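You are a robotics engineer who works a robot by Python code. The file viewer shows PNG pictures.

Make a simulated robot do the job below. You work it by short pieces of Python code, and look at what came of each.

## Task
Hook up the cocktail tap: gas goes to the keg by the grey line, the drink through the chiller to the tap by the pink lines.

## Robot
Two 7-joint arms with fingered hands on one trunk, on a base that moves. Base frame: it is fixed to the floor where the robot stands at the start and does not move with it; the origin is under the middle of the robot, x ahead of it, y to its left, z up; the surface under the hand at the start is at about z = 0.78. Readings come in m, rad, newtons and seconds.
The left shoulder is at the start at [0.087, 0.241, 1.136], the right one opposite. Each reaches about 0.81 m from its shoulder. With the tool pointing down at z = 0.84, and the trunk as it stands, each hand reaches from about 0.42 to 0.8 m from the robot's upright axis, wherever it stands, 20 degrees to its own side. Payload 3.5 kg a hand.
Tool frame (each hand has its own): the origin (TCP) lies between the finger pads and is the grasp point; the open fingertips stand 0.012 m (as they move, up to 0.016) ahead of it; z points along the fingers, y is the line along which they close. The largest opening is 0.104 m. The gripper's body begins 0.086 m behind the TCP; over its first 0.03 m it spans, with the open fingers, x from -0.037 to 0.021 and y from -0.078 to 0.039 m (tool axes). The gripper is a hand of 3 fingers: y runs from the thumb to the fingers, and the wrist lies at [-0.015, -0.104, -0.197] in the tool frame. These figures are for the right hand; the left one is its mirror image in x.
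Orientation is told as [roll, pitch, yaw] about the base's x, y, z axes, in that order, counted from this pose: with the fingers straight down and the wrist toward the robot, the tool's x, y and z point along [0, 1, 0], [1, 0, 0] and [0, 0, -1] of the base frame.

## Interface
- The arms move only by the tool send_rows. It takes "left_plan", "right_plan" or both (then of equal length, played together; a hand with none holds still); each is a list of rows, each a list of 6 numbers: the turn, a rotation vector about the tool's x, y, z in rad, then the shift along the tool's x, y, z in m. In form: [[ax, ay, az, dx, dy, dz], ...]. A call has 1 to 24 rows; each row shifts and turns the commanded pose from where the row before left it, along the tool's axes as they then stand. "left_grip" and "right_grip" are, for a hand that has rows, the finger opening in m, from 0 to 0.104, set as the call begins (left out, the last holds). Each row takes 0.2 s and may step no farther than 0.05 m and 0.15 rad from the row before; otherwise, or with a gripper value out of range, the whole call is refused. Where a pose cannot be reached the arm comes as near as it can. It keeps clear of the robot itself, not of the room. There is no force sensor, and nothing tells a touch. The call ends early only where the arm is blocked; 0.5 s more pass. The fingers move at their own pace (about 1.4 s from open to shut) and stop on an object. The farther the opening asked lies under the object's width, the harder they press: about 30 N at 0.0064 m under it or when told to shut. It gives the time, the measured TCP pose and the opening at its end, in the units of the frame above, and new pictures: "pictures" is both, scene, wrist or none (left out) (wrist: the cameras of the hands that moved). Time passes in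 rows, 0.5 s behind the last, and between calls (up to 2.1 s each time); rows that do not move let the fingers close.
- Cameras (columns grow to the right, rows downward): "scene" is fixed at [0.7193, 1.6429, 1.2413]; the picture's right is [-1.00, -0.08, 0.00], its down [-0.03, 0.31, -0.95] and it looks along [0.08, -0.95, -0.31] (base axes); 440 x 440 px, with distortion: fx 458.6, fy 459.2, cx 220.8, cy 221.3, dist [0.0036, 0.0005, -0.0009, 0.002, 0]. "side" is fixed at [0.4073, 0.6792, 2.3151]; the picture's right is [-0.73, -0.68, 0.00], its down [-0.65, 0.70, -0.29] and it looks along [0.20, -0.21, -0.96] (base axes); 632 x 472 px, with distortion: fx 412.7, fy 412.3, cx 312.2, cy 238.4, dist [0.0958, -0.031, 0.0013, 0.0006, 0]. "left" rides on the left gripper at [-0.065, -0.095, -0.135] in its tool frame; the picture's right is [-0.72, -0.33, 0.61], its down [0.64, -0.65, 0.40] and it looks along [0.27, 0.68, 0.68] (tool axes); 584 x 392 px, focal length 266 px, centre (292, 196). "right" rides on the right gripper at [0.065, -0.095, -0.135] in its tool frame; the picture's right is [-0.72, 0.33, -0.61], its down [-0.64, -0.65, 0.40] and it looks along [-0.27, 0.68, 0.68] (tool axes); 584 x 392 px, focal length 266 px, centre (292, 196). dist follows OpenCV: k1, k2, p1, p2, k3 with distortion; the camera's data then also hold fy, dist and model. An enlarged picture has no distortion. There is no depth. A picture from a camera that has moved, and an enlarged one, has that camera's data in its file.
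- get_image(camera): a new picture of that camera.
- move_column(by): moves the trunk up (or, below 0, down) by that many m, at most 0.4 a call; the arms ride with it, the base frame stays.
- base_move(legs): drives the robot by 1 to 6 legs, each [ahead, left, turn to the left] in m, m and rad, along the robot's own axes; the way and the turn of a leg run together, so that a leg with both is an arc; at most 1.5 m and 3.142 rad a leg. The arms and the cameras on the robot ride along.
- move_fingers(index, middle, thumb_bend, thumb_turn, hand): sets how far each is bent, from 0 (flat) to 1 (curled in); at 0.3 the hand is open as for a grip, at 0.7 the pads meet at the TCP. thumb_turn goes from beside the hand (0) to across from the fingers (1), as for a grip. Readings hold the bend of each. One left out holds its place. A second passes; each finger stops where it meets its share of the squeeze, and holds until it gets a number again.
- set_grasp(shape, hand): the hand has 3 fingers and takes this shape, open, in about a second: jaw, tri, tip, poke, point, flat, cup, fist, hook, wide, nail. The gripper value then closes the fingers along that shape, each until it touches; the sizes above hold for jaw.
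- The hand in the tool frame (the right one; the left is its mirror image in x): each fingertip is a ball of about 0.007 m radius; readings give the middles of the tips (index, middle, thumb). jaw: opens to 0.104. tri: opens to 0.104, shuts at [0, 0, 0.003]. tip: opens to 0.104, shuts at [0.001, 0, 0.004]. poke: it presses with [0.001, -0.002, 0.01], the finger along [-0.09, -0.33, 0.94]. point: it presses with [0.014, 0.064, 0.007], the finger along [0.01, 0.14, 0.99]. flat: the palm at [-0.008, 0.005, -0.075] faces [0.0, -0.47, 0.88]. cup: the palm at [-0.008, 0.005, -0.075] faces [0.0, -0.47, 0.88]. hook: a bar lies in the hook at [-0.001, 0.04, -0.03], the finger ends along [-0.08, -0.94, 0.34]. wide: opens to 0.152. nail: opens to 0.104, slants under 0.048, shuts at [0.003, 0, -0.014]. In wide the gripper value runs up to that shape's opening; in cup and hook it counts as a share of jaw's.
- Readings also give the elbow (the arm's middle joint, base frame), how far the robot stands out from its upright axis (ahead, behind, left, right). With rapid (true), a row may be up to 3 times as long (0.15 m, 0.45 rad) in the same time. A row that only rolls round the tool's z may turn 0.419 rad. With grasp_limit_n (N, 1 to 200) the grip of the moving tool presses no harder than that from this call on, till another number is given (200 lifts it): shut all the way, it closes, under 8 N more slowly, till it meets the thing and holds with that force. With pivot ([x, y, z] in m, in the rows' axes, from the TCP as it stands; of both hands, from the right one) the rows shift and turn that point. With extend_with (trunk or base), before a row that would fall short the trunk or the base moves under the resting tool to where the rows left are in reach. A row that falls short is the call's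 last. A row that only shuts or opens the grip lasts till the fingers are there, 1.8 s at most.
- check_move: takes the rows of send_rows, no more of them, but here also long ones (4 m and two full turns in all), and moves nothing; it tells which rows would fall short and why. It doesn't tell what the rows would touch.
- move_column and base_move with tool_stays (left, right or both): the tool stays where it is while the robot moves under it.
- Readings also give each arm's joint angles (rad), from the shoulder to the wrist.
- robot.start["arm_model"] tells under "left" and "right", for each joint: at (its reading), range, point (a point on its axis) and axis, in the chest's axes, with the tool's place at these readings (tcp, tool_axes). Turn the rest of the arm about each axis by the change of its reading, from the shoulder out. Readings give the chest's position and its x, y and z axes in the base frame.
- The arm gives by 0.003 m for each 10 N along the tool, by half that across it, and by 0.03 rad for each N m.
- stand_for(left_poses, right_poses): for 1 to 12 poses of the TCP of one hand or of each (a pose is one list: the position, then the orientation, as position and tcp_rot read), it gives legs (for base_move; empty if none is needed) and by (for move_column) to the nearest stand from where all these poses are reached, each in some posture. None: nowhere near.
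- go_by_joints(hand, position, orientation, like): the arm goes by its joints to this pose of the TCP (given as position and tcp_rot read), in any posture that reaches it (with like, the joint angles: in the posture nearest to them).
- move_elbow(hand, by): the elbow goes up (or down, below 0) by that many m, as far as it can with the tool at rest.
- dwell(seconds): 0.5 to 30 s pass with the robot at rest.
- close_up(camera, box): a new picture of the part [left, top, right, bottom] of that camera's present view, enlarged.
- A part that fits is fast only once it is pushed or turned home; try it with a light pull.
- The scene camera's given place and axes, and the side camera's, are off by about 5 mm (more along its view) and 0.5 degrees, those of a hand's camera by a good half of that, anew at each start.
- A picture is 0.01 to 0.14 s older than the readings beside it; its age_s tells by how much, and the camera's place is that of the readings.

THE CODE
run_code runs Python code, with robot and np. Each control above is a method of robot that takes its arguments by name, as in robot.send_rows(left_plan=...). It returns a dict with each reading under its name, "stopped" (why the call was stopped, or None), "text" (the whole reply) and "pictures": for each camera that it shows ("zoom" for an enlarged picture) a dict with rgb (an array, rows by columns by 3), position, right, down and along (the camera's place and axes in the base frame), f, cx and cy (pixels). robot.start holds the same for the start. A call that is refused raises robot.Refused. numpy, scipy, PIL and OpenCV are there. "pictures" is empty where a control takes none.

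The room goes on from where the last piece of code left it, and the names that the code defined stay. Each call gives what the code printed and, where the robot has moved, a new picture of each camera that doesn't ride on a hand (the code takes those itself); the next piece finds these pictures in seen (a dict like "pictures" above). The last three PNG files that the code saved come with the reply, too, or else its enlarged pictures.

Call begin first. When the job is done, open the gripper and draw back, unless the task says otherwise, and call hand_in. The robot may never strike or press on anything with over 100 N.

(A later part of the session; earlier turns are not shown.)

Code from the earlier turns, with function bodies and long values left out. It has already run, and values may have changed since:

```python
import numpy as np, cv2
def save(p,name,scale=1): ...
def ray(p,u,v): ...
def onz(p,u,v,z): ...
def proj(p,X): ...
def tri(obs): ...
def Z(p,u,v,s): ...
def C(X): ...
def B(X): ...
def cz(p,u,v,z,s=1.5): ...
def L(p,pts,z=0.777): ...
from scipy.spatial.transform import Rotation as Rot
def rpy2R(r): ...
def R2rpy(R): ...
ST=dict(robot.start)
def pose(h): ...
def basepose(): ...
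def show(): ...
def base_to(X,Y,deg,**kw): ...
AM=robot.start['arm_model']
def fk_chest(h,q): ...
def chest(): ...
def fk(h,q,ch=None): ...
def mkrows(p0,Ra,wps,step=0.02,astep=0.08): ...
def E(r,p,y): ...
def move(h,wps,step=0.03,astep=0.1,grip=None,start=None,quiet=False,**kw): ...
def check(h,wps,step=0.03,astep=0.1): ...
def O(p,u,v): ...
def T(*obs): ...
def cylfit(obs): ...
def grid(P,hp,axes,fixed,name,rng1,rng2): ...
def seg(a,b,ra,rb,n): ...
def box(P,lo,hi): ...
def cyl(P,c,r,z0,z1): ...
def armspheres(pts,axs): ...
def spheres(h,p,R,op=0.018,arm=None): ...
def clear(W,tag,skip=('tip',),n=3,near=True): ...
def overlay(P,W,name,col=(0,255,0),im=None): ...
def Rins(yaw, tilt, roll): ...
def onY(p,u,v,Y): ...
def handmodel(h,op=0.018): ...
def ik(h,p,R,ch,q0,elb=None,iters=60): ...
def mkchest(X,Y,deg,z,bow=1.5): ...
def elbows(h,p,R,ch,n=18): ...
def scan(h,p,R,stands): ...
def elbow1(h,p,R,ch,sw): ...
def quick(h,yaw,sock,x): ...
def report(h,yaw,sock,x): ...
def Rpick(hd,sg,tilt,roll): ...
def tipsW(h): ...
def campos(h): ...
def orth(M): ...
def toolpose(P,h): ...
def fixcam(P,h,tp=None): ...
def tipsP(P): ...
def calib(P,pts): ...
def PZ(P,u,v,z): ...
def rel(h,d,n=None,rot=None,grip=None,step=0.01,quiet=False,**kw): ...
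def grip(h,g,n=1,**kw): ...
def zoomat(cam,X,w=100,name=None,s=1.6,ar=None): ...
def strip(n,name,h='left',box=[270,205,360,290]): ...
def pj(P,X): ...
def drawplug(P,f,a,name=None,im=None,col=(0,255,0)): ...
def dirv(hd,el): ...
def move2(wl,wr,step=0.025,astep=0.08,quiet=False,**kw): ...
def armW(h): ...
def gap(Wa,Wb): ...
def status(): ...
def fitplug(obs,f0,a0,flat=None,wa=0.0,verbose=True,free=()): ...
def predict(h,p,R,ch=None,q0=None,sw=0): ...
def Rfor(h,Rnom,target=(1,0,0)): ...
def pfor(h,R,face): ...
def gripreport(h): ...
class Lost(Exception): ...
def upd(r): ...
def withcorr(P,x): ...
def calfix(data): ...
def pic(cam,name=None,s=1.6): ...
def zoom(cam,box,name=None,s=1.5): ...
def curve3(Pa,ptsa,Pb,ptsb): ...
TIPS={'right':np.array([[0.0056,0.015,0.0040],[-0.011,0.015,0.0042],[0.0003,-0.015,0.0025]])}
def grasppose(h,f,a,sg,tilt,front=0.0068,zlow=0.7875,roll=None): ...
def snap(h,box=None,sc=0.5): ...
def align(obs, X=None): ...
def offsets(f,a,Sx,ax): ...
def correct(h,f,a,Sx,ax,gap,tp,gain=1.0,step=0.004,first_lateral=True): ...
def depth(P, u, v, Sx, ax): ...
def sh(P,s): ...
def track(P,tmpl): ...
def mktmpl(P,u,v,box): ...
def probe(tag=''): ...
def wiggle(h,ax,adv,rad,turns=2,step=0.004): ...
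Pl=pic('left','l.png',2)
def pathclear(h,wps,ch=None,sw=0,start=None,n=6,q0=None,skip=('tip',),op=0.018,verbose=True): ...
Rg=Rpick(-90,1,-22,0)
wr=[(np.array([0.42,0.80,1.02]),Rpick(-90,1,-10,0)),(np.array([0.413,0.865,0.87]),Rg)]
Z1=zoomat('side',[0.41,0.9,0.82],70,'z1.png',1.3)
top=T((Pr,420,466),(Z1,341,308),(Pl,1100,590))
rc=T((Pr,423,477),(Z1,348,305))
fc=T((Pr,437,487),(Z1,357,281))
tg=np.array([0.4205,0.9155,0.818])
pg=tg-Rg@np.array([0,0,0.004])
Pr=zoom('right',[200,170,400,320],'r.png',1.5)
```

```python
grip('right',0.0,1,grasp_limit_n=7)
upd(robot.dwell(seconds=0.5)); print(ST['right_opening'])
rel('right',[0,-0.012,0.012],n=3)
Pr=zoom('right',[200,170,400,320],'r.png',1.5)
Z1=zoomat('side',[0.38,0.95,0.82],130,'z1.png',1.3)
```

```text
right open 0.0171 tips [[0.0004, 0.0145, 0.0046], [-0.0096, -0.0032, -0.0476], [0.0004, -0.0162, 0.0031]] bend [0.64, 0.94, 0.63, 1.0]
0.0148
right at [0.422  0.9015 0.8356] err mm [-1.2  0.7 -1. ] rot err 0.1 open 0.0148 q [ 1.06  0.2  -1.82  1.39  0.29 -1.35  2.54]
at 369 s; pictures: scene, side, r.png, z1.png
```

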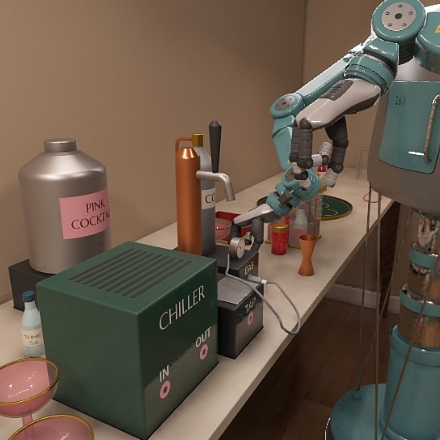

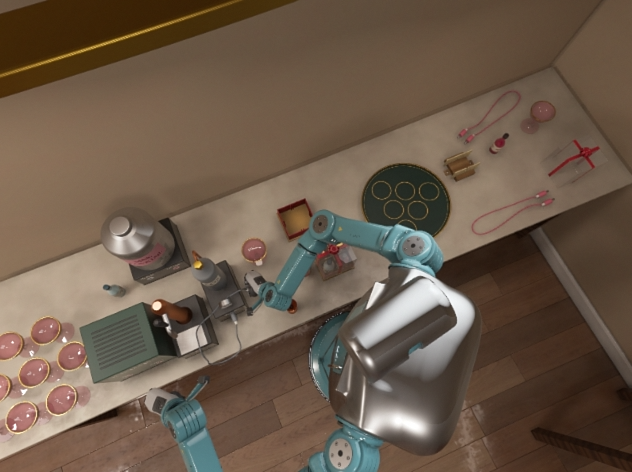

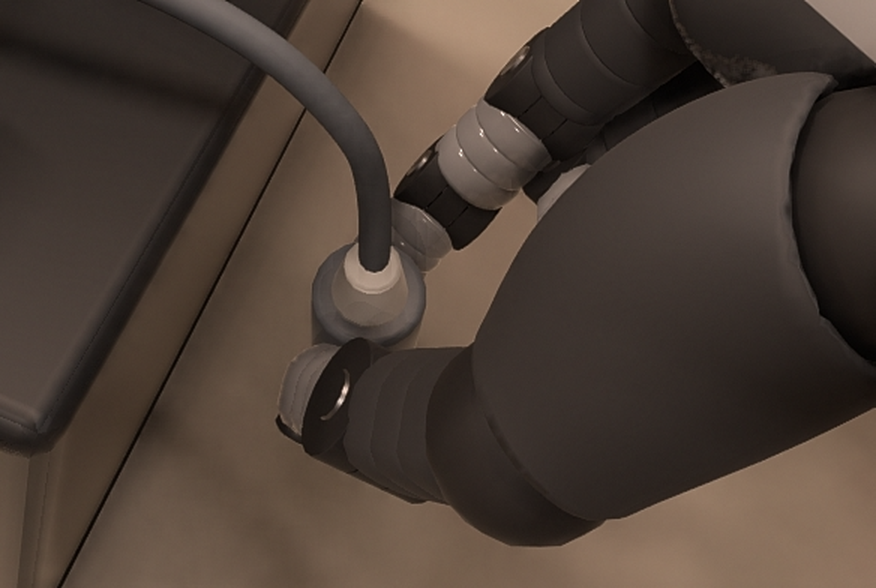

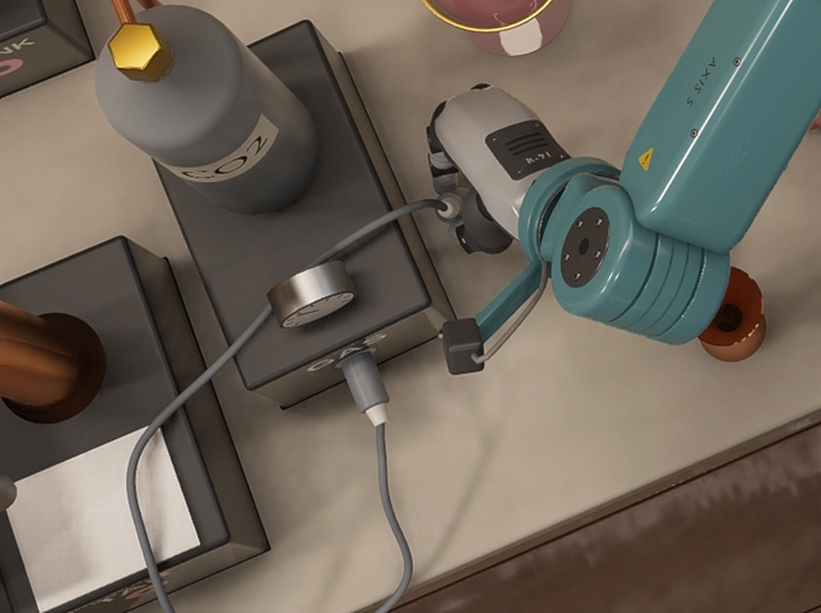

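```python
R30=Rpick(-90,1,28,0)
wr=[(np.array([0.418,0.86,0.845]),Rpick(-90,1,0,0)),(np.array([0.415,0.82,0.825]),R30),(np.array([0.415,0.822,0.797]),R30)]
pathclear('right',wr,sw=10)
check('right',wr)
pp,Rp=grasppose('right',[0.415,0.80,0.789],[0,-1,0],1,14)
Rk=Rins(90,14.5,24); pk=np.array([0.5985-0.0165-0.012-0.015,1.214,0.832])
print(chest())
for st in [(0.06,1.19,40,1.38),(0.06,1.14,55,1.46),(0.05,1.1,40,1.40),(0.05,1.05,45,1.42),(0.05,1.0,55,1.42)]:
    ch=mkchest(*st)
    for sw in (-30,0,20):
        q,err,W,tag=predict('right',pp,Rp,ch,None,sw); q2,err2,W2,tag2=predict('right',pk,Rk,ch,[0.8,0.3,-1,1,0,-1,0.5],sw)
        print(st,sw,'pick',np.round(q,2),np.round(err,4),clear(W,tag,n=2)[1],'| ins',np.round(q2,2),np.round(err2,4),clear(W2,tag2,n=1))
```

```text
[0.418 0.86  0.845] (0.0233, 'gasbase', 'finger') ikerr 0.0 q [ 1.28  0.08 -2.03  1.34  0.78 -1.47  2.37]
[0.415 0.82  0.825] (0.0347, 'counter', 'finger') ikerr 0.0 q [ 1.17 -0.16 -2.04  0.83  1.   -1.65  1.88]
[0.415 0.822 0.797] (0.0067, 'counter', 'finger') ikerr 0.0 q [ 1.08 -0.25 -2.07  0.6   0.98 -1.56  1.8 ]
every row is in reach
right fingertips at the last pose, as now bent (base frame): [[0.727, 0.572, 0.793], [0.723, 0.599, 0.853], [0.702, 0.584, 0.794]]
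roll -4.25 tips z [0.7875 0.7913 0.788 ] along [-0.023  -0.0068 -0.0182]
(array([0.0483, 0.5967, 1.3073]), array([[ 0.7078, -0.7052,  0.0433],
       [ 0.7038,  0.709 ,  0.043 ],
       [-0.061 ,  0.    ,  0.9981]]))
(0.06, 1.19, 40, 1.38) -30 pick [-0.59 -0.24  0.96  1.63  0.69 -0.37 -0.72] 0.0 (0.0327, 'jigger', 'flange') | ins [ 0.31  0.65 -0.74  1.49  0.56 -1.03 -0.42] 0.0 [(-0.0116, 'valve', 'fore')]
(0.06, 1.19, 40, 1.38) 0 pick [-0.84  0.02  0.56  1.63 -0.22 -0.26  0.59] 0.0 (0.0327, 'jigger', 'flange') | ins [ 0.71  0.81 -1.42  1.49  0.71 -0.81 -0.05] 0.0 [(0.0129, 'valve', 'fore')]
(0.06, 1.19, 40, 1.38) 20 pick [-0.94  0.24  0.32  1.63 -0.71 -0.39  1.34] 0.0 (0.0327, 'jigger', 'flange') | ins [ 1.04  0.79 -1.92  1.49  0.75 -0.64  0.22] 0.0 [(0.0145, 'chiller', 'flange')]
(0.06, 1.14, 55, 1.46) -30 pick [ 0.46  0.4  -2.57  1.34  0.29 -1.29  3.  ] 0.2231 (0.0173, 'handle2', 'elbow') | ins [ 0.12  0.58 -0.56  1.24  0.46 -0.8  -0.37] 0.0 [(0.0087, 'tower', 'fore')]
(0.06, 1.14, 55, 1.46) 0 pick [-0.61 -0.2   0.85  1.19 -2.82 -0.06  3.  ] 0.0029 (0.0327, 'jigger', 'flange') | ins [ 0.41  0.77 -1.18  1.24  0.57 -0.64  0.05] 0.0 [(0.0145, 'chiller', 'flange')]
(0.06, 1.14, 55, 1.46) 20 pick [-0.73 -0.06  0.56  1.19 -1.68 -0.23  2.14] 0.0 (0.0327, 'jigger', 'flange') | ins [ 0.68  0.8  -1.66  1.24  0.58 -0.53  0.36] 0.0 [(0.0145, 'chiller', 'flange')]
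(0.05, 1.1, 40, 1.4) -30 pick [-0.65 -0.17  0.56  1.66 -0.39 -0.34  0.48] 0.0 (0.0327, 'jigger', 'flange') | ins [ 0.6   0.43 -1.01  1.1   0.62 -0.92 -0.37] 0.0 [(-0.0054, 'valve', 'fore')]
(0.05, 1.1, 40, 1.4) 0 pick [-0.78  0.17  0.18  1.66 -0.75 -0.57  1.25] 0.0 (0.0327, 'jigger', 'flange') | ins [ 0.89  0.5  -1.6   1.1   0.87 -0.73 -0.09] 0.0 [(0.0145, 'chiller', 'flange')]
(0.05, 1.1, 40, 1.4) 20 pick [-0.8   0.42 -0.06  1.66 -0.77 -0.76  1.56] 0.0 (0.0327, 'jigger', 'flange') | ins [ 1.08  0.46 -1.99  1.1   1.02 -0.58  0.09] 0.0 [(0.0145, 'chiller', 'flange')]
(0.05, 1.05, 45, 1.42) -30 pick [-0.64 -0.19  0.46  1.59 -0.8  -0.4   0.95] 0.0 (0.0327, 'jigger', 'flange') | ins [ 0.65  0.35 -1.03  0.89  0.63 -0.84 -0.35] 0.0 [(0.0088, 'valve', 'fore')]
(0.05, 1.05, 45, 1.42) 0 pick [-0.73  0.16  0.07  1.59 -0.88 -0.69  1.45] 0.0 (0.0327, 'jigger', 'flange') | ins [ 0.87  0.41 -1.59  0.89  0.93 -0.67 -0.11] 0.0 [(0.0145, 'chiller', 'flange')]
(0.05, 1.05, 45, 1.42) 20 pick [-0.72  0.4  -0.18  1.59 -0.81 -0.89  1.69] 0.0 (0.0327, 'jigger', 'flange') | ins [ 1.03  0.37 -1.97  0.89  1.13 -0.54  0.03] 0.0 [(0.0145, 'chiller', 'flange')]
(0.05, 1.0, 55, 1.42) -30 pick [-0.59 -0.4   0.64  1.61 -0.88 -0.35  0.94] 0.0 (0.0327, 'jigger', 'flange') | ins [ 0.6   0.42 -0.93  0.92  0.6  -0.86 -0.26] 0.0 [(0.0015, 'valve', 'fore')]
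(0.05, 1.0, 55, 1.42) 0 pick [-0.75 -0.07  0.23  1.61 -0.96 -0.67  1.42] 0.0 (0.0327, 'jigger', 'flange') | ins [ 0.83  0.5  -1.51  0.92  0.88 -0.7  -0.  ] 0.0 [(0.0145, 'chiller', 'flange')]
(0.05, 1.0, 55, 1.42) 20 pick [-0.77  0.17 -0.02  1.61 -0.89 -0.88  1.65] 0.0 (0.0327, 'jigger', 'flange') | ins [ 1.    0.48 -1.91  0.92  1.07 -0.56  0.15] 0.0 [(0.0145, 'chiller', 'flange')]
at 369 s; pictures: scene, side
```

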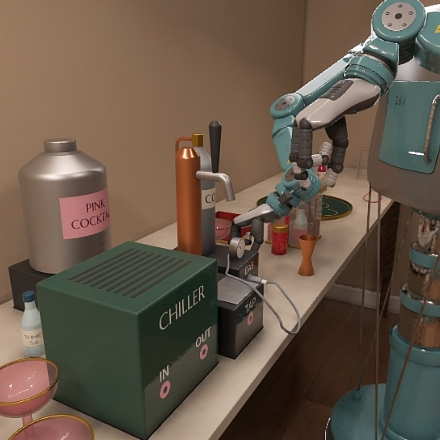

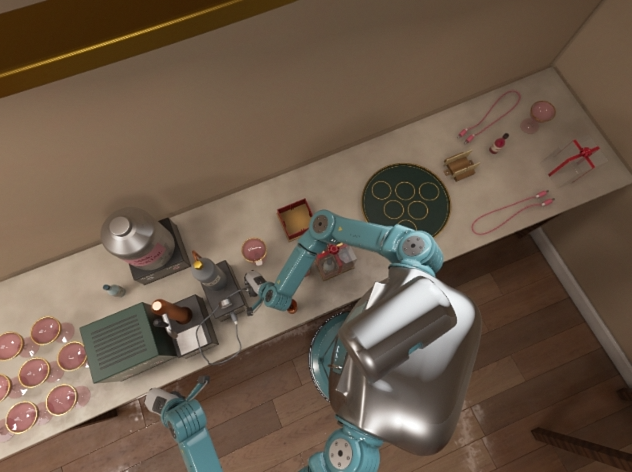

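```python
move('right',wr[:2],step=0.008,astep=0.06)
status()
Pr=pic('right','r.png',2)
Z1=zoomat('side',[0.36,0.93,0.82],150,'z1.png',1.3)
```

```text
right at [0.4129 0.8205 0.8253] err mm [ 2.1 -0.5 -0.3] rot err 0.39 open 0.0149 q [ 1.06 -0.12 -1.79  0.84  0.73 -1.74  1.8 ]
L [(0.1184, 'handle', 'finger'), (0.1446, 'handle2', 'finger')] R [(0.0349, 'counter', 'finger'), (0.0502, 'gasbase', 'palm')] arms gap 0.253
at 373 s; pictures: scene, side, r.png, z1.png
```

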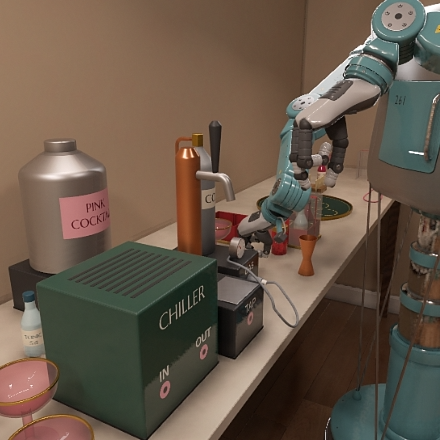

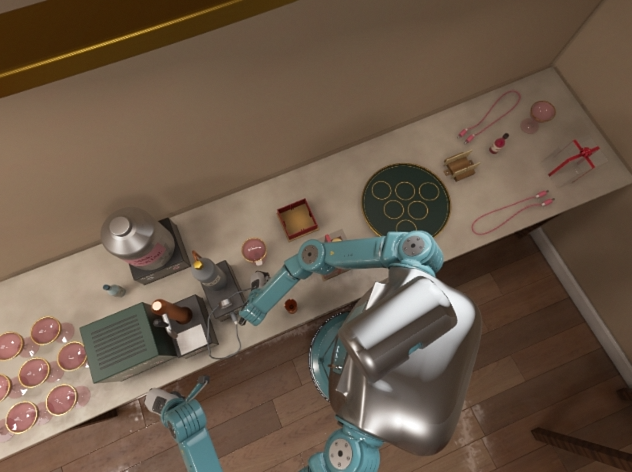

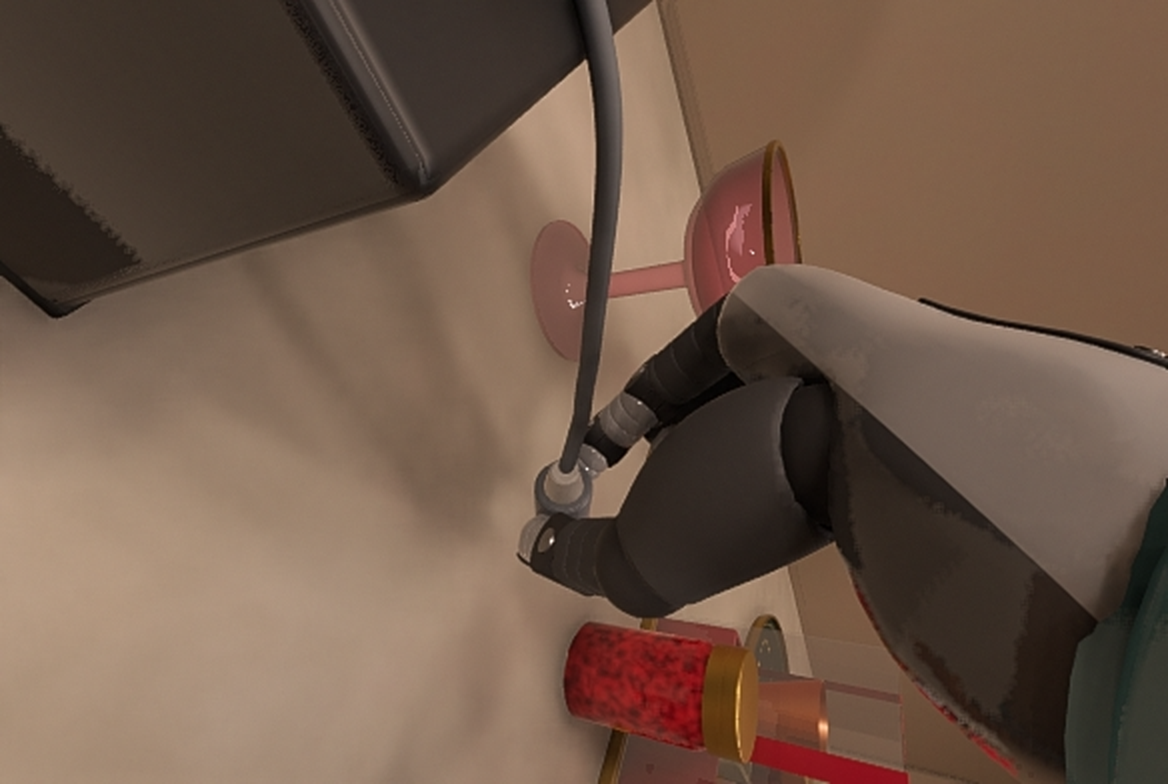

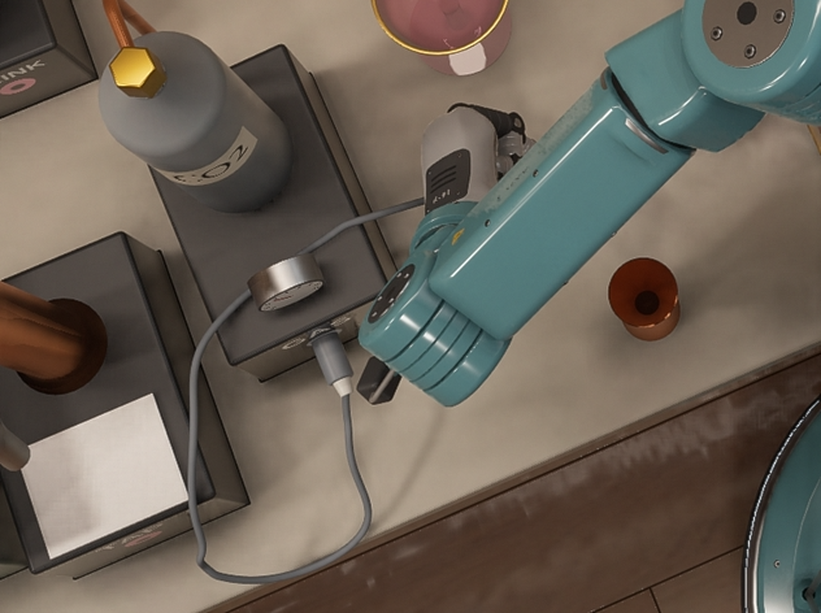

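```python
move('right',[(np.array([0.415,0.812,0.81]),R30),(np.array([0.415,0.815,0.797]),R30)],step=0.005)
print(tipsW('right'))
Pr=zoom('right',[200,170,400,320],'r0.png',1.3)
grip('right',0.036,1)
move('right',[(np.array([0.415,0.83,0.85]),Rpick(-90,1,14,-4))],step=0.015)
Pr=pic('right','r.png',2)
Z1=zoomat('side',[0.36,0.9,0.82],150,'z1.png',1.3)
```

```text
right at [0.4167 0.8153 0.7971] err mm [-1.7 -0.3 -0.1] rot err 0.3 open 0.0149 q [ 0.95 -0.16 -1.66  0.69  0.55 -1.68  1.73]
[[0.4299 0.8135 0.793  0.007 ]
 [0.4156 0.8359 0.853  0.007 ]
 [0.4024 0.8147 0.7944 0.007 ]]
right open 0.0361 tips [[-0.0001, 0.0247, 0.0036], [-0.0091, -0.004, -0.0481], [-0.0001, -0.0262, 0.0032]] bend [0.56, 0.94, 0.57, 1.0]
right at [0.4146 0.8304 0.8493] err mm [ 0.4 -0.4  0.7] rot err 0.39 open 0.037 q [ 1.    0.06 -1.63  1.23  0.46 -1.84  1.98]
at 378 s; pictures: scene, side, r0.png, r.png, z1.png
```

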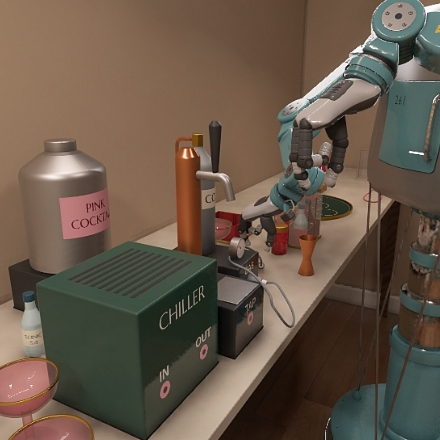

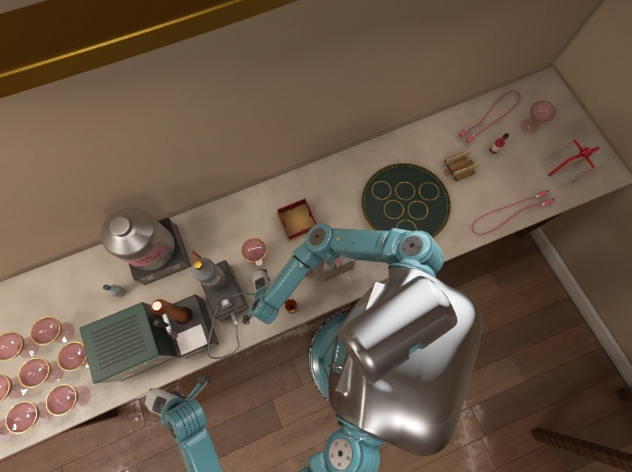

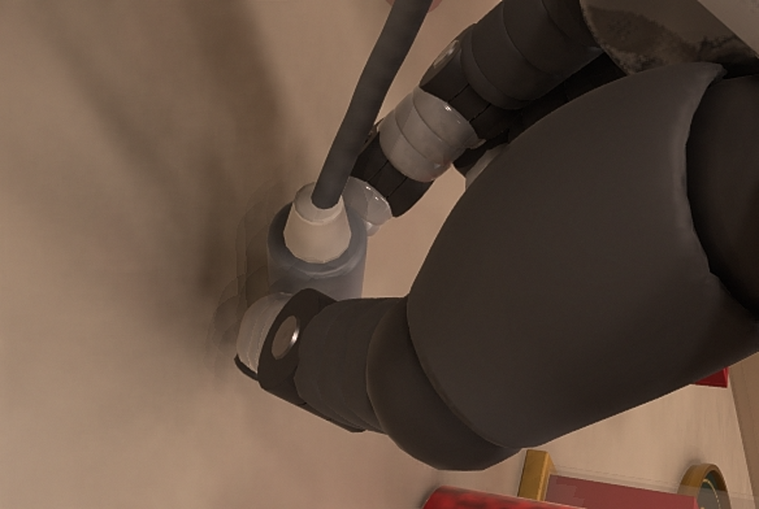

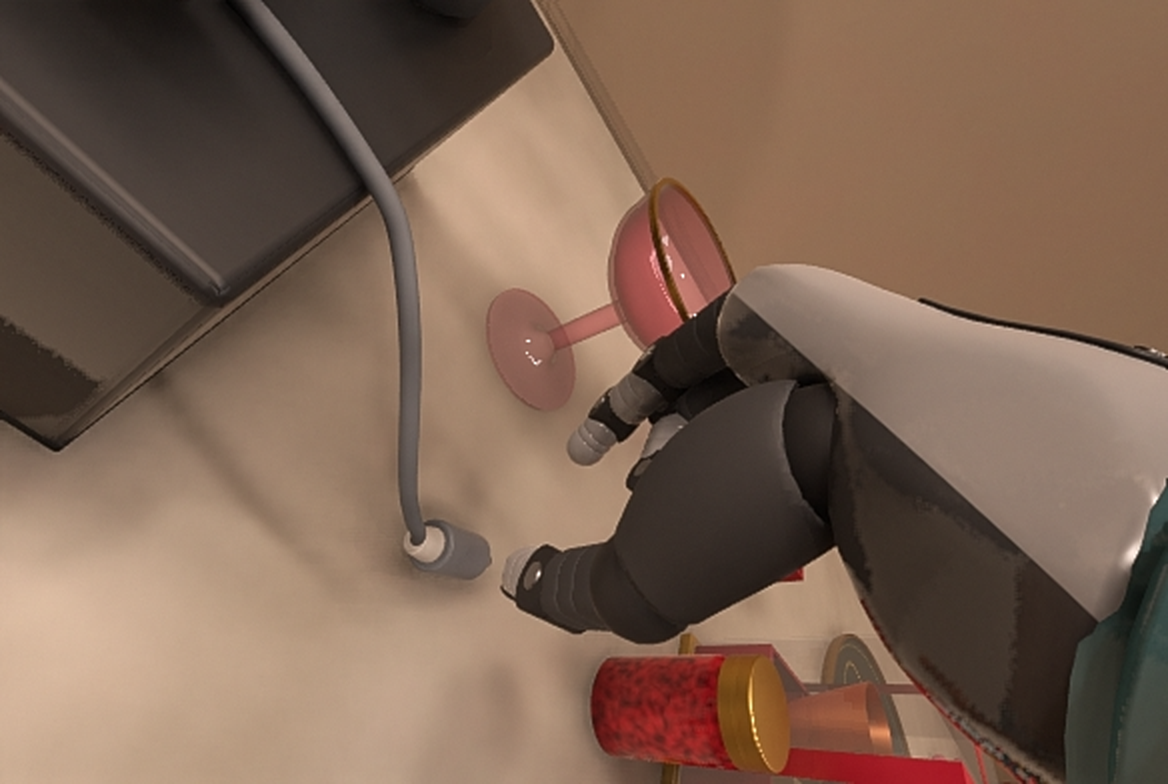

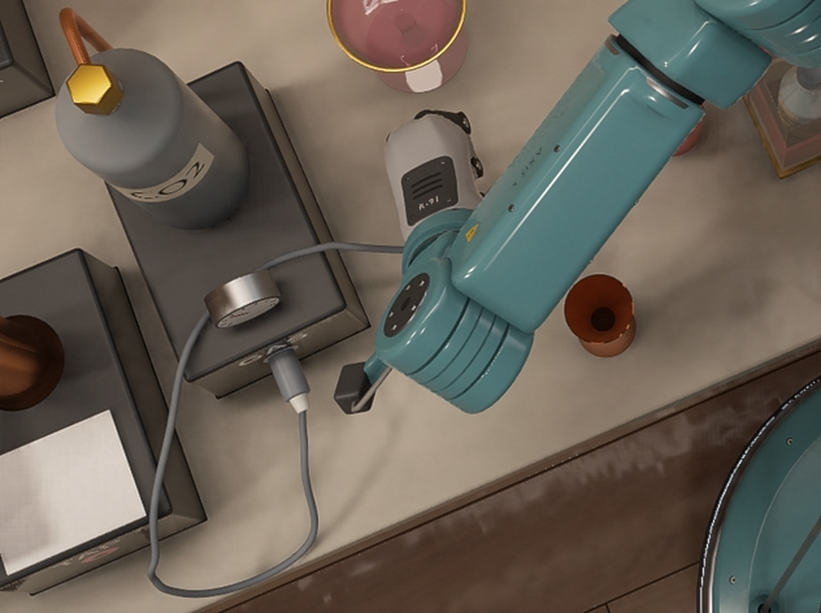

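```python
pt=np.array(AM['right']['point']); print(pt, np.linalg.norm(pt[3]-pt[1]),np.linalg.norm(pt[5]-pt[3]))
def swivel(h):
    ch=chest(); p,R=pose(h); el=C(np.array(ST[h+'_elbow']))
    best=min((np.linalg.norm(elbow1(h,p,R,ch,s)[0]-el),s) for s in range(-90,91,2)); return best
print(swivel('right'),swivel('left'))
res=[]
for hd in (20,30,40):
  for Y in (1.1,1.15,1.2,1.25,1.3):
    for z in (1.34,1.38,1.42,1.46):
        ch=mkchest(0.065,Y,hd,z); cs=[]
        for X in (0.55,0.585):
          for sw in (-5,10):
            p=np.array([X,1.214,0.832]); r=elbow1('right',p,Rk,ch,sw)
            if r is None: cs.append((-1,'reach','')); continue
            q,err,W,tag=predict('right',p,Rk,ch,[0.8,0.5,-1.4,1.2,0.7,-0.7,0],sw)
            m=np.isin(tag,['fore','elbow','upper','wrist']); cs.append(clear(W[m],list(np.array(tag)[m]),n=1)[0] if err<0.002 else (-1,'ik',''))
        res.append((hd,Y,z,min(cs),round(q[3],2)))
for r in res:
    if r[3][0]>0.012: print(r)
```

```text
[[ 0.02   -0.1735  0.    ]
 [ 0.02   -0.2405  0.    ]
 [ 0.0455 -0.3178 -0.0395]
 [ 0.1258 -0.5014 -0.1121]
 [ 0.1767 -0.4788 -0.0368]
 [ 0.2427 -0.3872  0.1152]
 [ 0.2834 -0.3873  0.0782]] 0.3030327705051056 0.2799509599912099
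(np.float64(0.0016083791191153652), -18) (np.float64(0.0036593396569042295), -20)
at 378 s; pictures: none, as the robot has not moved
```

```python
for r in sorted(res,key=lambda r:-r[3][0])[:14]: print(r)
for tl,ro in [(14.5,24),(12,24),(10,24),(8,24),(10,20),(10,28),(6,24)]:
    R=Rins(90,tl,ro); o=[]
    for X in (0.548,0.56,0.585):
        W,tag=spheres('right',np.array([X,1.214,0.832]),R); o.append(clear(W,tag,n=2))
    print(tl,ro,o)
```

```text
(40, 1.1, 1.38, (0.0044, 'keg', 'wrist'), np.float64(1.13))
(20, 1.1, 1.34, (0.0042, 'keg', 'wrist'), np.float64(0.67))
(40, 1.15, 1.42, (0.0042, 'keg', 'wrist'), np.float64(1.11))
(40, 1.1, 1.42, (0.0041, 'keg', 'wrist'), np.float64(0.91))
(40, 1.2, 1.42, (0.0041, 'keg', 'wrist'), np.float64(1.24))
(40, 1.25, 1.46, (0.0041, 'keg', 'wrist'), np.float64(1.12))
(30, 1.1, 1.38, (0.004, 'keg', 'wrist'), np.float64(0.83))
(30, 1.15, 1.38, (0.004, 'keg', 'wrist'), np.float64(1.06))
(30, 1.15, 1.42, (0.004, 'keg', 'wrist'), np.float64(0.82))
(30, 1.2, 1.38, (0.004, 'keg', 'wrist'), np.float64(1.22))
(30, 1.2, 1.42, (0.004, 'keg', 'wrist'), np.float64(1.02))
(30, 1.25, 1.38, (0.004, 'keg', 'wrist'), np.float64(1.33))
(30, 1.25, 1.42, (0.004, 'keg', 'wrist'), np.float64(1.14))
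(40, 1.15, 1.46, (0.004, 'keg', 'wrist'), np.float64(0.84))
14.5 24 [[(0.0077, 'chiller', 'flange'), (0.0094, 'tower', 'cam')], [(0.0183, 'tower', 'cam'), (0.0194, 'chiller', 'flange')], [(-0.0054, 'kegbase', 'finger'), (0.0149, 'keg', 'wrist')]]
12 24 [[(0.0136, 'chiller', 'flange'), (0.0144, 'tower', 'cam')], [(0.0195, 'kegbase', 'finger'), (0.023, 'chiller', 'cam')], [(-0.0055, 'kegbase', 'finger'), (0.0067, 'keg', 'wrist')]]
10 24 [[(0.0184, 'chiller', 'flange'), (0.0185, 'tower', 'cam')], [(0.0193, 'kegbase', 'finger'), (0.0244, 'keg', 'wrist')], [(-0.0057, 'kegbase', 'finger'), (0.0002, 'keg', 'wrist')]]
8 24 [[(0.0211, 'chiller', 'cam'), (0.0228, 'tower', 'cam')], [(0.0178, 'keg', 'wrist'), (0.019, 'kegbase', 'finger')], [(-0.0063, 'keg', 'wrist'), (-0.006, 'kegbase', 'finger')]]
10 20 [[(0.0119, 'tower', 'cam'), (0.0196, 'chiller', 'palm')], [(0.0193, 'kegbase', 'finger'), (0.0217, 'keg', 'wrist')], [(-0.0057, 'kegbase', 'finger'), (-0.0031, 'keg', 'wrist')]]
10 28 [[(0.0119, 'chiller', 'cam'), (0.0265, 'tower', 'cam')], [(0.0186, 'chiller', 'cam'), (0.0193, 'kegbase', 'finger')], [(-0.0057, 'kegbase', 'finger'), (0.0052, 'keg', 'wrist')]]
6 24 [[(0.0228, 'keg', 'wrist'), (0.024, 'chiller', 'cam')], [(0.0112, 'keg', 'wrist'), (0.0186, 'kegbase', 'finger')], [(-0.0129, 'keg', 'wrist'), (-0.0064, 'kegbase', 'finger')]]
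at 378 s; pictures: none, as the robot has not moved
```

```python
Rk=Rins(90,14,25)
res=[]
for hd in (20,30,40):
  for Y in (1.05,1.1,1.15,1.2,1.25):
    for z in (1.34,1.38,1.42,1.46):
        ch=mkchest(0.065,Y,hd,z); cs=[]
        for X in (0.557,0.578):
          for sw in (-20,-10,0):
            p=np.array([X,1.214,0.832]); r=elbow1('right',p,Rk,ch,sw)
            if r is None: cs.append((-1,'reach','')); continue
            q,err,W,tag=predict('right',p,Rk,ch,[0.8,0.5,-1.4,1.2,0.7,-0.7,0],sw)
            m=np.isin(tag,['fore','elbow','upper']); cs.append(clear(W[m],list(np.array(tag)[m]),n=1)[0] if err<0.002 else (-1,'ik',''))
        res.append((hd,Y,z,min(cs),[min(cs[i],cs[i+3])[0] for i in range(3)],float(round(q[3],2))))
for r in sorted(res,key=lambda r:-r[3][0])[:22]: print(r)
```

```text
(40, 1.1, 1.42, (0.0113, 'valve', 'fore'), [0.0113, 0.0224, 0.0263], 0.93)
(40, 1.2, 1.42, (0.0084, 'valve', 'fore'), [0.0084, 0.0189, 0.0265], 1.25)
(40, 1.15, 1.42, (0.0072, 'valve', 'fore'), [0.0072, 0.0197, 0.0286], 1.12)
(40, 1.15, 1.46, (0.007, 'tower', 'fore'), [0.007, 0.0138, 0.02], 0.86)
(30, 1.15, 1.42, (0.0035, 'tower', 'fore'), [0.0035, 0.0083, 0.0129], 0.84)
(40, 1.2, 1.46, (0.0031, 'tower', 'fore'), [0.0031, 0.0117, 0.0198], 1.03)
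(30, 1.25, 1.38, (0.003, 'valve', 'fore'), [0.003, 0.0055, 0.0181], 1.35)
(20, 1.1, 1.34, (0.0023, 'tower', 'fore'), [0.0023, 0.0054, 0.0072], 0.69)
(30, 1.2, 1.42, (0.0023, 'tower', 'fore'), [0.0023, 0.0085, 0.0146], 1.04)
(40, 1.25, 1.42, (0.002, 'tower', 'fore'), [0.002, 0.0113, 0.0204], 1.35)
(30, 1.1, 1.38, (0.0001, 'valve', 'fore'), [0.0001, 0.0082, 0.0189], 0.85)
(20, 1.25, 1.34, (-0.0009, 'valve', 'fore'), [-0.0002, -0.0009, 0.0067], 1.3)
(20, 1.2, 1.38, (-0.0025, 'tower', 'fore'), [-0.0025, 0.0024, 0.0061], 0.98)
(20, 1.15, 1.38, (-0.0038, 'tower', 'fore'), [-0.0038, -0.0003, 0.0021], 0.75)
(30, 1.25, 1.42, (-0.0047, 'tower', 'fore'), [-0.0047, 0.0029, 0.0107], 1.16)
(20, 1.15, 1.34, (-0.0053, 'valve', 'fore'), [-0.0053, -0.0037, 0.006], 0.98)
(30, 1.2, 1.38, (-0.0054, 'valve', 'fore'), [-0.0054, 0.002, 0.0175], 1.24)
(20, 1.2, 1.34, (-0.0056, 'valve', 'fore'), [-0.0049, -0.0056, 0.0047], 1.17)
(40, 1.25, 1.38, (-0.0061, 'valve', 'fore'), [-0.0061, -0.001, 0.0153], 1.52)
(40, 1.25, 1.46, (-0.0063, 'tower', 'fore'), [-0.0063, 0.0041, 0.0142], 1.14)
(30, 1.15, 1.38, (-0.0065, 'valve', 'fore'), [-0.0065, 0.0032, 0.0181], 1.08)
(20, 1.25, 1.38, (-0.0072, 'tower', 'fore'), [-0.0072, -0.001, 0.004], 1.13)
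at 378 s; pictures: none, as the robot has not moved
```

```python
Rv=Rpick(-90,1,10,-4)
move('right',[(np.array([0.425,0.815,0.875]),Rv)],step=0.015)
upd(robot.set_grasp(shape='jaw',hand='right'))
grip('right',0.05,1)
X0=PZ(Pr,455,552,0.79); print(X0)
A1=zoomat('right',X0,75,'a1.png',1.5)
move('right',[(np.array([0.46,0.76,0.90]),Rpick(-100,1,0,-4))],step=0.02)
status()
A2=zoomat('right',X0,75,'a2.png',1.5)
A3=zoomat('side',X0,40,'a3.png',1.3)
```

```text
right at [0.4263 0.8152 0.8752] err mm [-1.3 -0.2 -0.2] rot err 0.13 open 0.037 q [ 1.03  0.2  -1.62  1.48  0.46 -1.88  2.05]
right open 0.0506 tips [[0.0059, 0.0322, 0.0041], [-0.0111, 0.0327, 0.0037], [0.0001, -0.0318, 0.0032]] bend [0.5, 0.5, 0.51, 1.0]
[0.4075 0.823  0.79  ]
right at [0.461  0.7603 0.8991] err mm [-1.  -0.3  0.9] rot err 0.47 open 0.0503 q [ 1.    0.48 -1.56  1.82  0.42 -1.93  2.26]
L [(0.1183, 'handle', 'finger'), (0.1445, 'handle2', 'finger')] R [(0.0433, 'glass', 'finger'), (0.0647, 'jar', 'thumb')] arms gap 0.305
at 382 s; pictures: scene, side, a1.png, a2.png, a3.png
```

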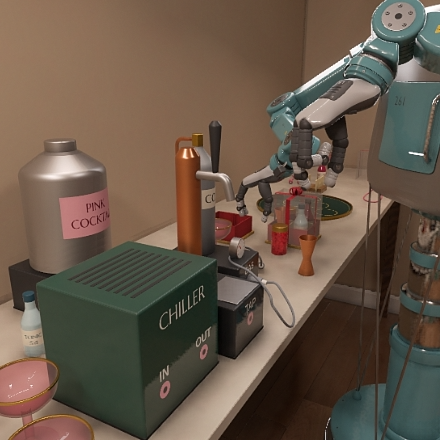

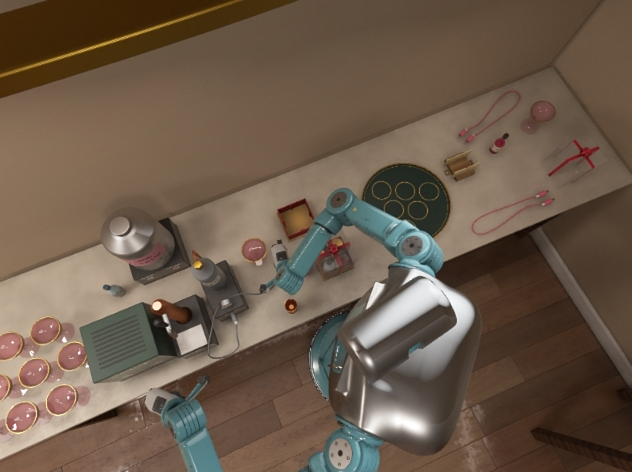

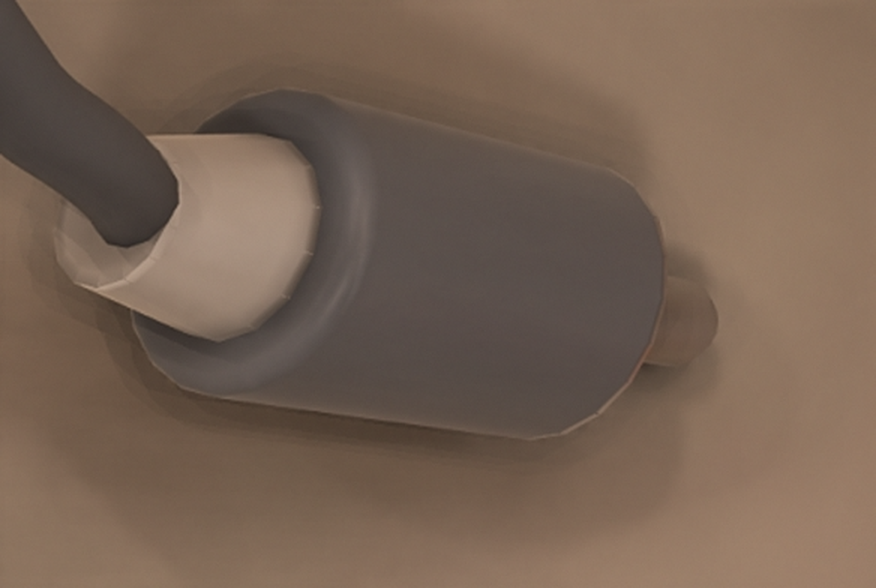

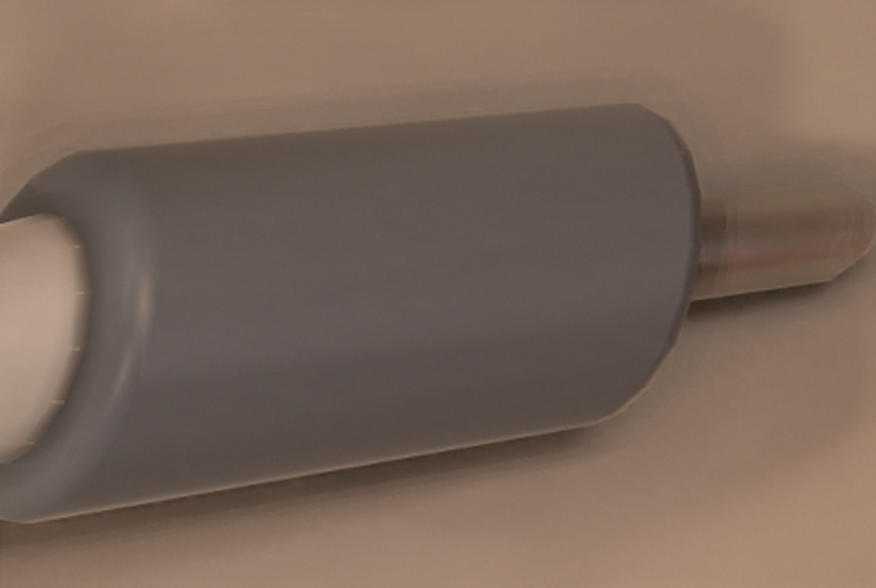

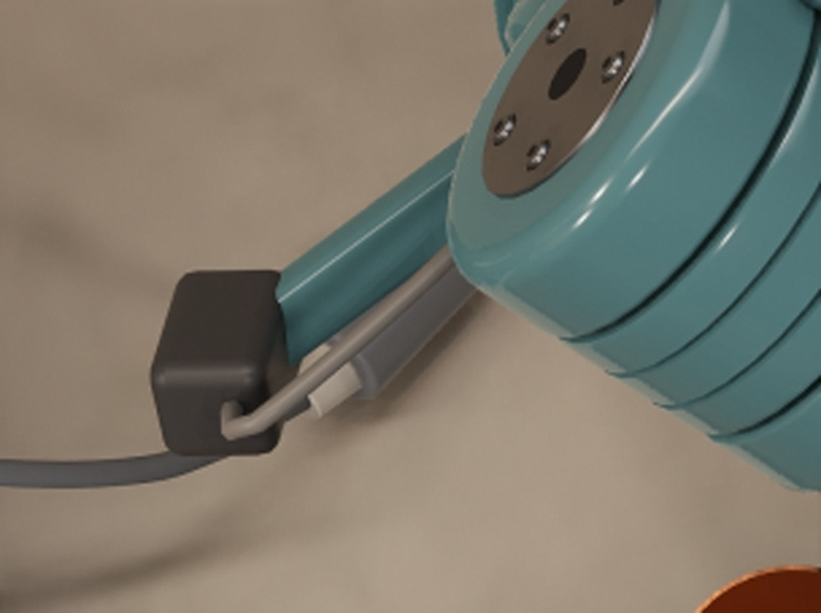

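```python
obs=[(A1,'b',320,95),(A1,'b',600,168),(A1,'b',220,397),(A1,'b',520,437),(A1,'fc',665,260),(A1,'fc',630,378),
     (A2,'b',110,150),(A2,'b',620,104),(A2,'b',50,520),(A2,'b',590,422),(A2,'fc',700,215),(A2,'fc',670,347),(A2,'p',720,296),(A2,'p',820,284)]
f,a=fitplug(obs,[0.415,0.81,0.789],[0.35,-0.93,0])
f2,a2=fitplug(obs,[0.415,0.81,0.789],[0.35,-0.93,0],flat=0.789)
drawplug(A1,f,a,'d1.png'); drawplug(A3,f,a,'d3.png')
```

```text
face [0.4122 0.8151 0.7897] axis [ 0.4524 -0.829  -0.3289] heading -61.4 elev -19.2 rms mm 0.11 shift []
face [0.4135 0.8127 0.789 ] axis [ 0.4318 -0.902  -0.0005] heading -64.4 elev -0.0 rms mm 0.3 shift []
at 382 s; pictures: d1.png, d3.png
```

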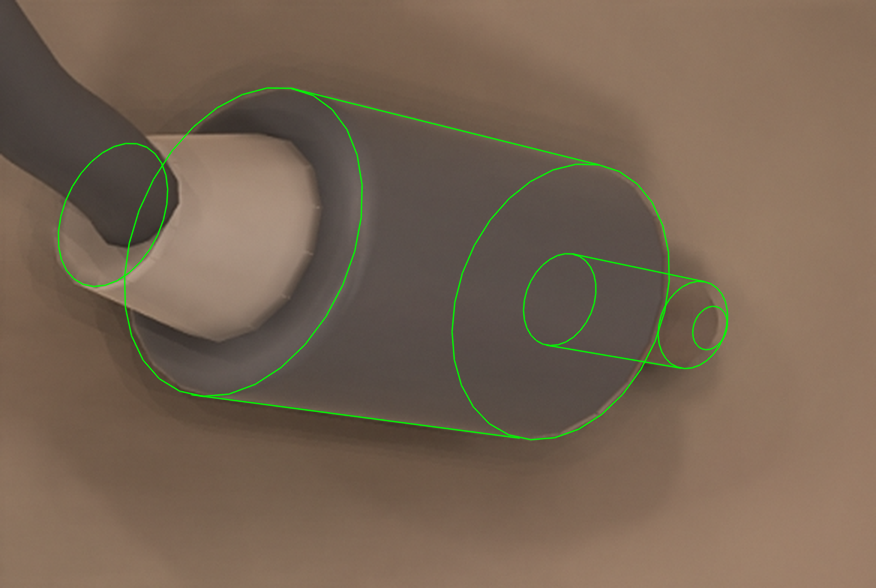

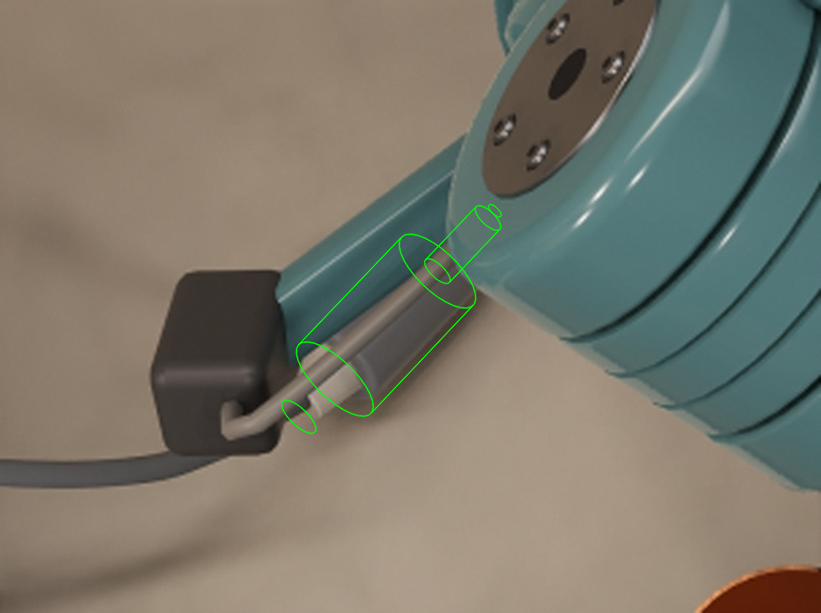

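```python
def grasppose2(h,f,a,sg,tilt,roll,front=0.008,depth=0.002):
    a=np.array(a,float); hd=np.degrees(np.arctan2(a[1],a[0])); ah=dirv(np.radians(hd),0); side=np.cross([0,0,1],ah); up=np.cross(a,side)
    R=Rot.from_rotvec(-side*np.arcsin(a[2])).as_matrix()@Rpick(hd,sg,tilt,roll); w=TIPS[h]@R.T
    al=(w[:2]@a).max(); mid=((w[0]+w[1])/2+w[2])/2
    p=np.array(f)-a*(front+al)-side*(mid@side)-up*(mid@up+depth)
    print('tips z',(p+w)[:,2],'along',(p+w-f)@a*1000,'above',(p+w-f)@up*1000)
    return p,R
print(TIPS)
pg,Rg=grasppose2('right',f,a,1,14,-2,front=0.0085,depth=0.002)
print(pg,Rg)
pre=pg-Rg[:,2]*0.02+[0,0,0.02]
wr=[(pre+[0,0,0.03],Rg),(pre,Rg),(pg,Rg)]
pathclear('right',wr,sw=-18)
W,tag=spheres('right',pg,Rg,op=0.04); print(clear(W,tag,n=5))
check('right',wr)
```

```text
{'right': array([[ 0.0056,  0.015 ,  0.004 ],
       [-0.011 ,  0.015 ,  0.0042],
       [ 0.0003, -0.015 ,  0.0025]]), 'left': array([[-0.0056,  0.015 ,  0.004 ],
       [ 0.011 ,  0.015 ,  0.0042],
       [-0.0003, -0.015 ,  0.0025]])}
tips z [0.7942 0.7925 0.7942] along [-24.6553  -8.5    -19.8756] above [-3.7994  0.0201 -2.1104]
[0.4031 0.8316 0.7972] [[-0.4696  0.8828 -0.0136]
 [ 0.8782  0.4686  0.0956]
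 [ 0.0908  0.033  -0.9953]]
[0.403 0.83  0.867] (0.0416, 'glass', 'finger') ikerr 0.0 q [ 0.92  0.46 -1.59  1.81  0.18 -1.46  1.83]
[0.403 0.83  0.837] (0.0435, 'jigger', 'thumb') ikerr 0.0 q [ 0.88  0.44 -1.61  1.72  0.13 -1.39  1.85]
[0.403 0.832 0.797] (0.0096, 'counter', 'finger') ikerr 0.0 q [ 0.83  0.39 -1.63  1.57  0.08 -1.29  1.88]
[(0.0099, 'counter', 'finger'), (0.0285, 'jigger', 'palm'), (0.0549, 'glass', 'finger'), (0.0649, 'gasbase', 'finger'), (0.0734, 'jar', 'palm')]
every row is in reach
right fingertips at the last pose, as now bent (base frame): [[0.739, 0.6, 0.794], [0.74, 0.583, 0.793], [0.674, 0.59, 0.793]]
at 382 s; pictures: scene, side
```

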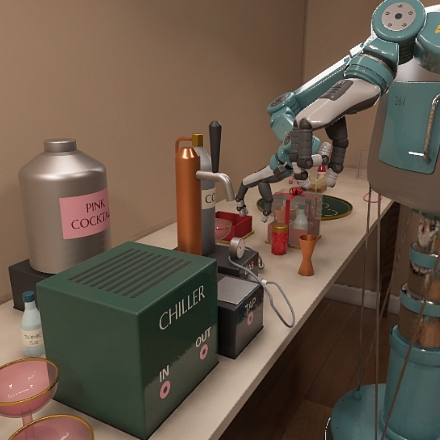

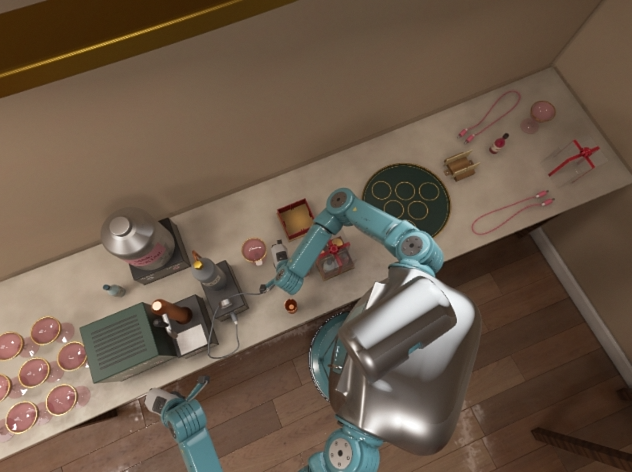

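```python
pg,Rg=grasppose2('right',f,a,1,14,-2,front=0.008,depth=0.0025)
move('right',[(pg+[0,0,0.07],Rg),(pg+[0,0,0.03],Rg)],step=0.02,grip=0.036)
move('right',[(pg,Rg)],step=0.008)
print(tipsW('right'))
G0=zoom('right',[230,195,375,305],'g0.png',1.5)
drawplug(G0,f,a,'g0d.png')
```

```text
tips z [0.7936 0.7918 0.7936] along [-24.1553  -8.     -19.3756] above [-4.2994 -0.4799 -2.6104]
right at [0.4005 0.8281 0.8255] err mm [2.7 3.2 1. ] rot err 0.46 open 0.037 q [ 0.98  0.41 -1.77  1.68  0.19 -1.35  1.97]
right at [0.4044 0.8318 0.7975] err mm [-1.2 -0.5 -1. ] rot err 0.19 open 0.037 q [ 0.93  0.38 -1.77  1.56  0.14 -1.27  1.99]
[[0.424  0.849  0.7948 0.007 ]
 [0.432  0.8347 0.7936 0.007 ]
 [0.3812 0.8207 0.7938 0.007 ]]
at 386 s; pictures: scene, side, g0.png, g0d.png
```

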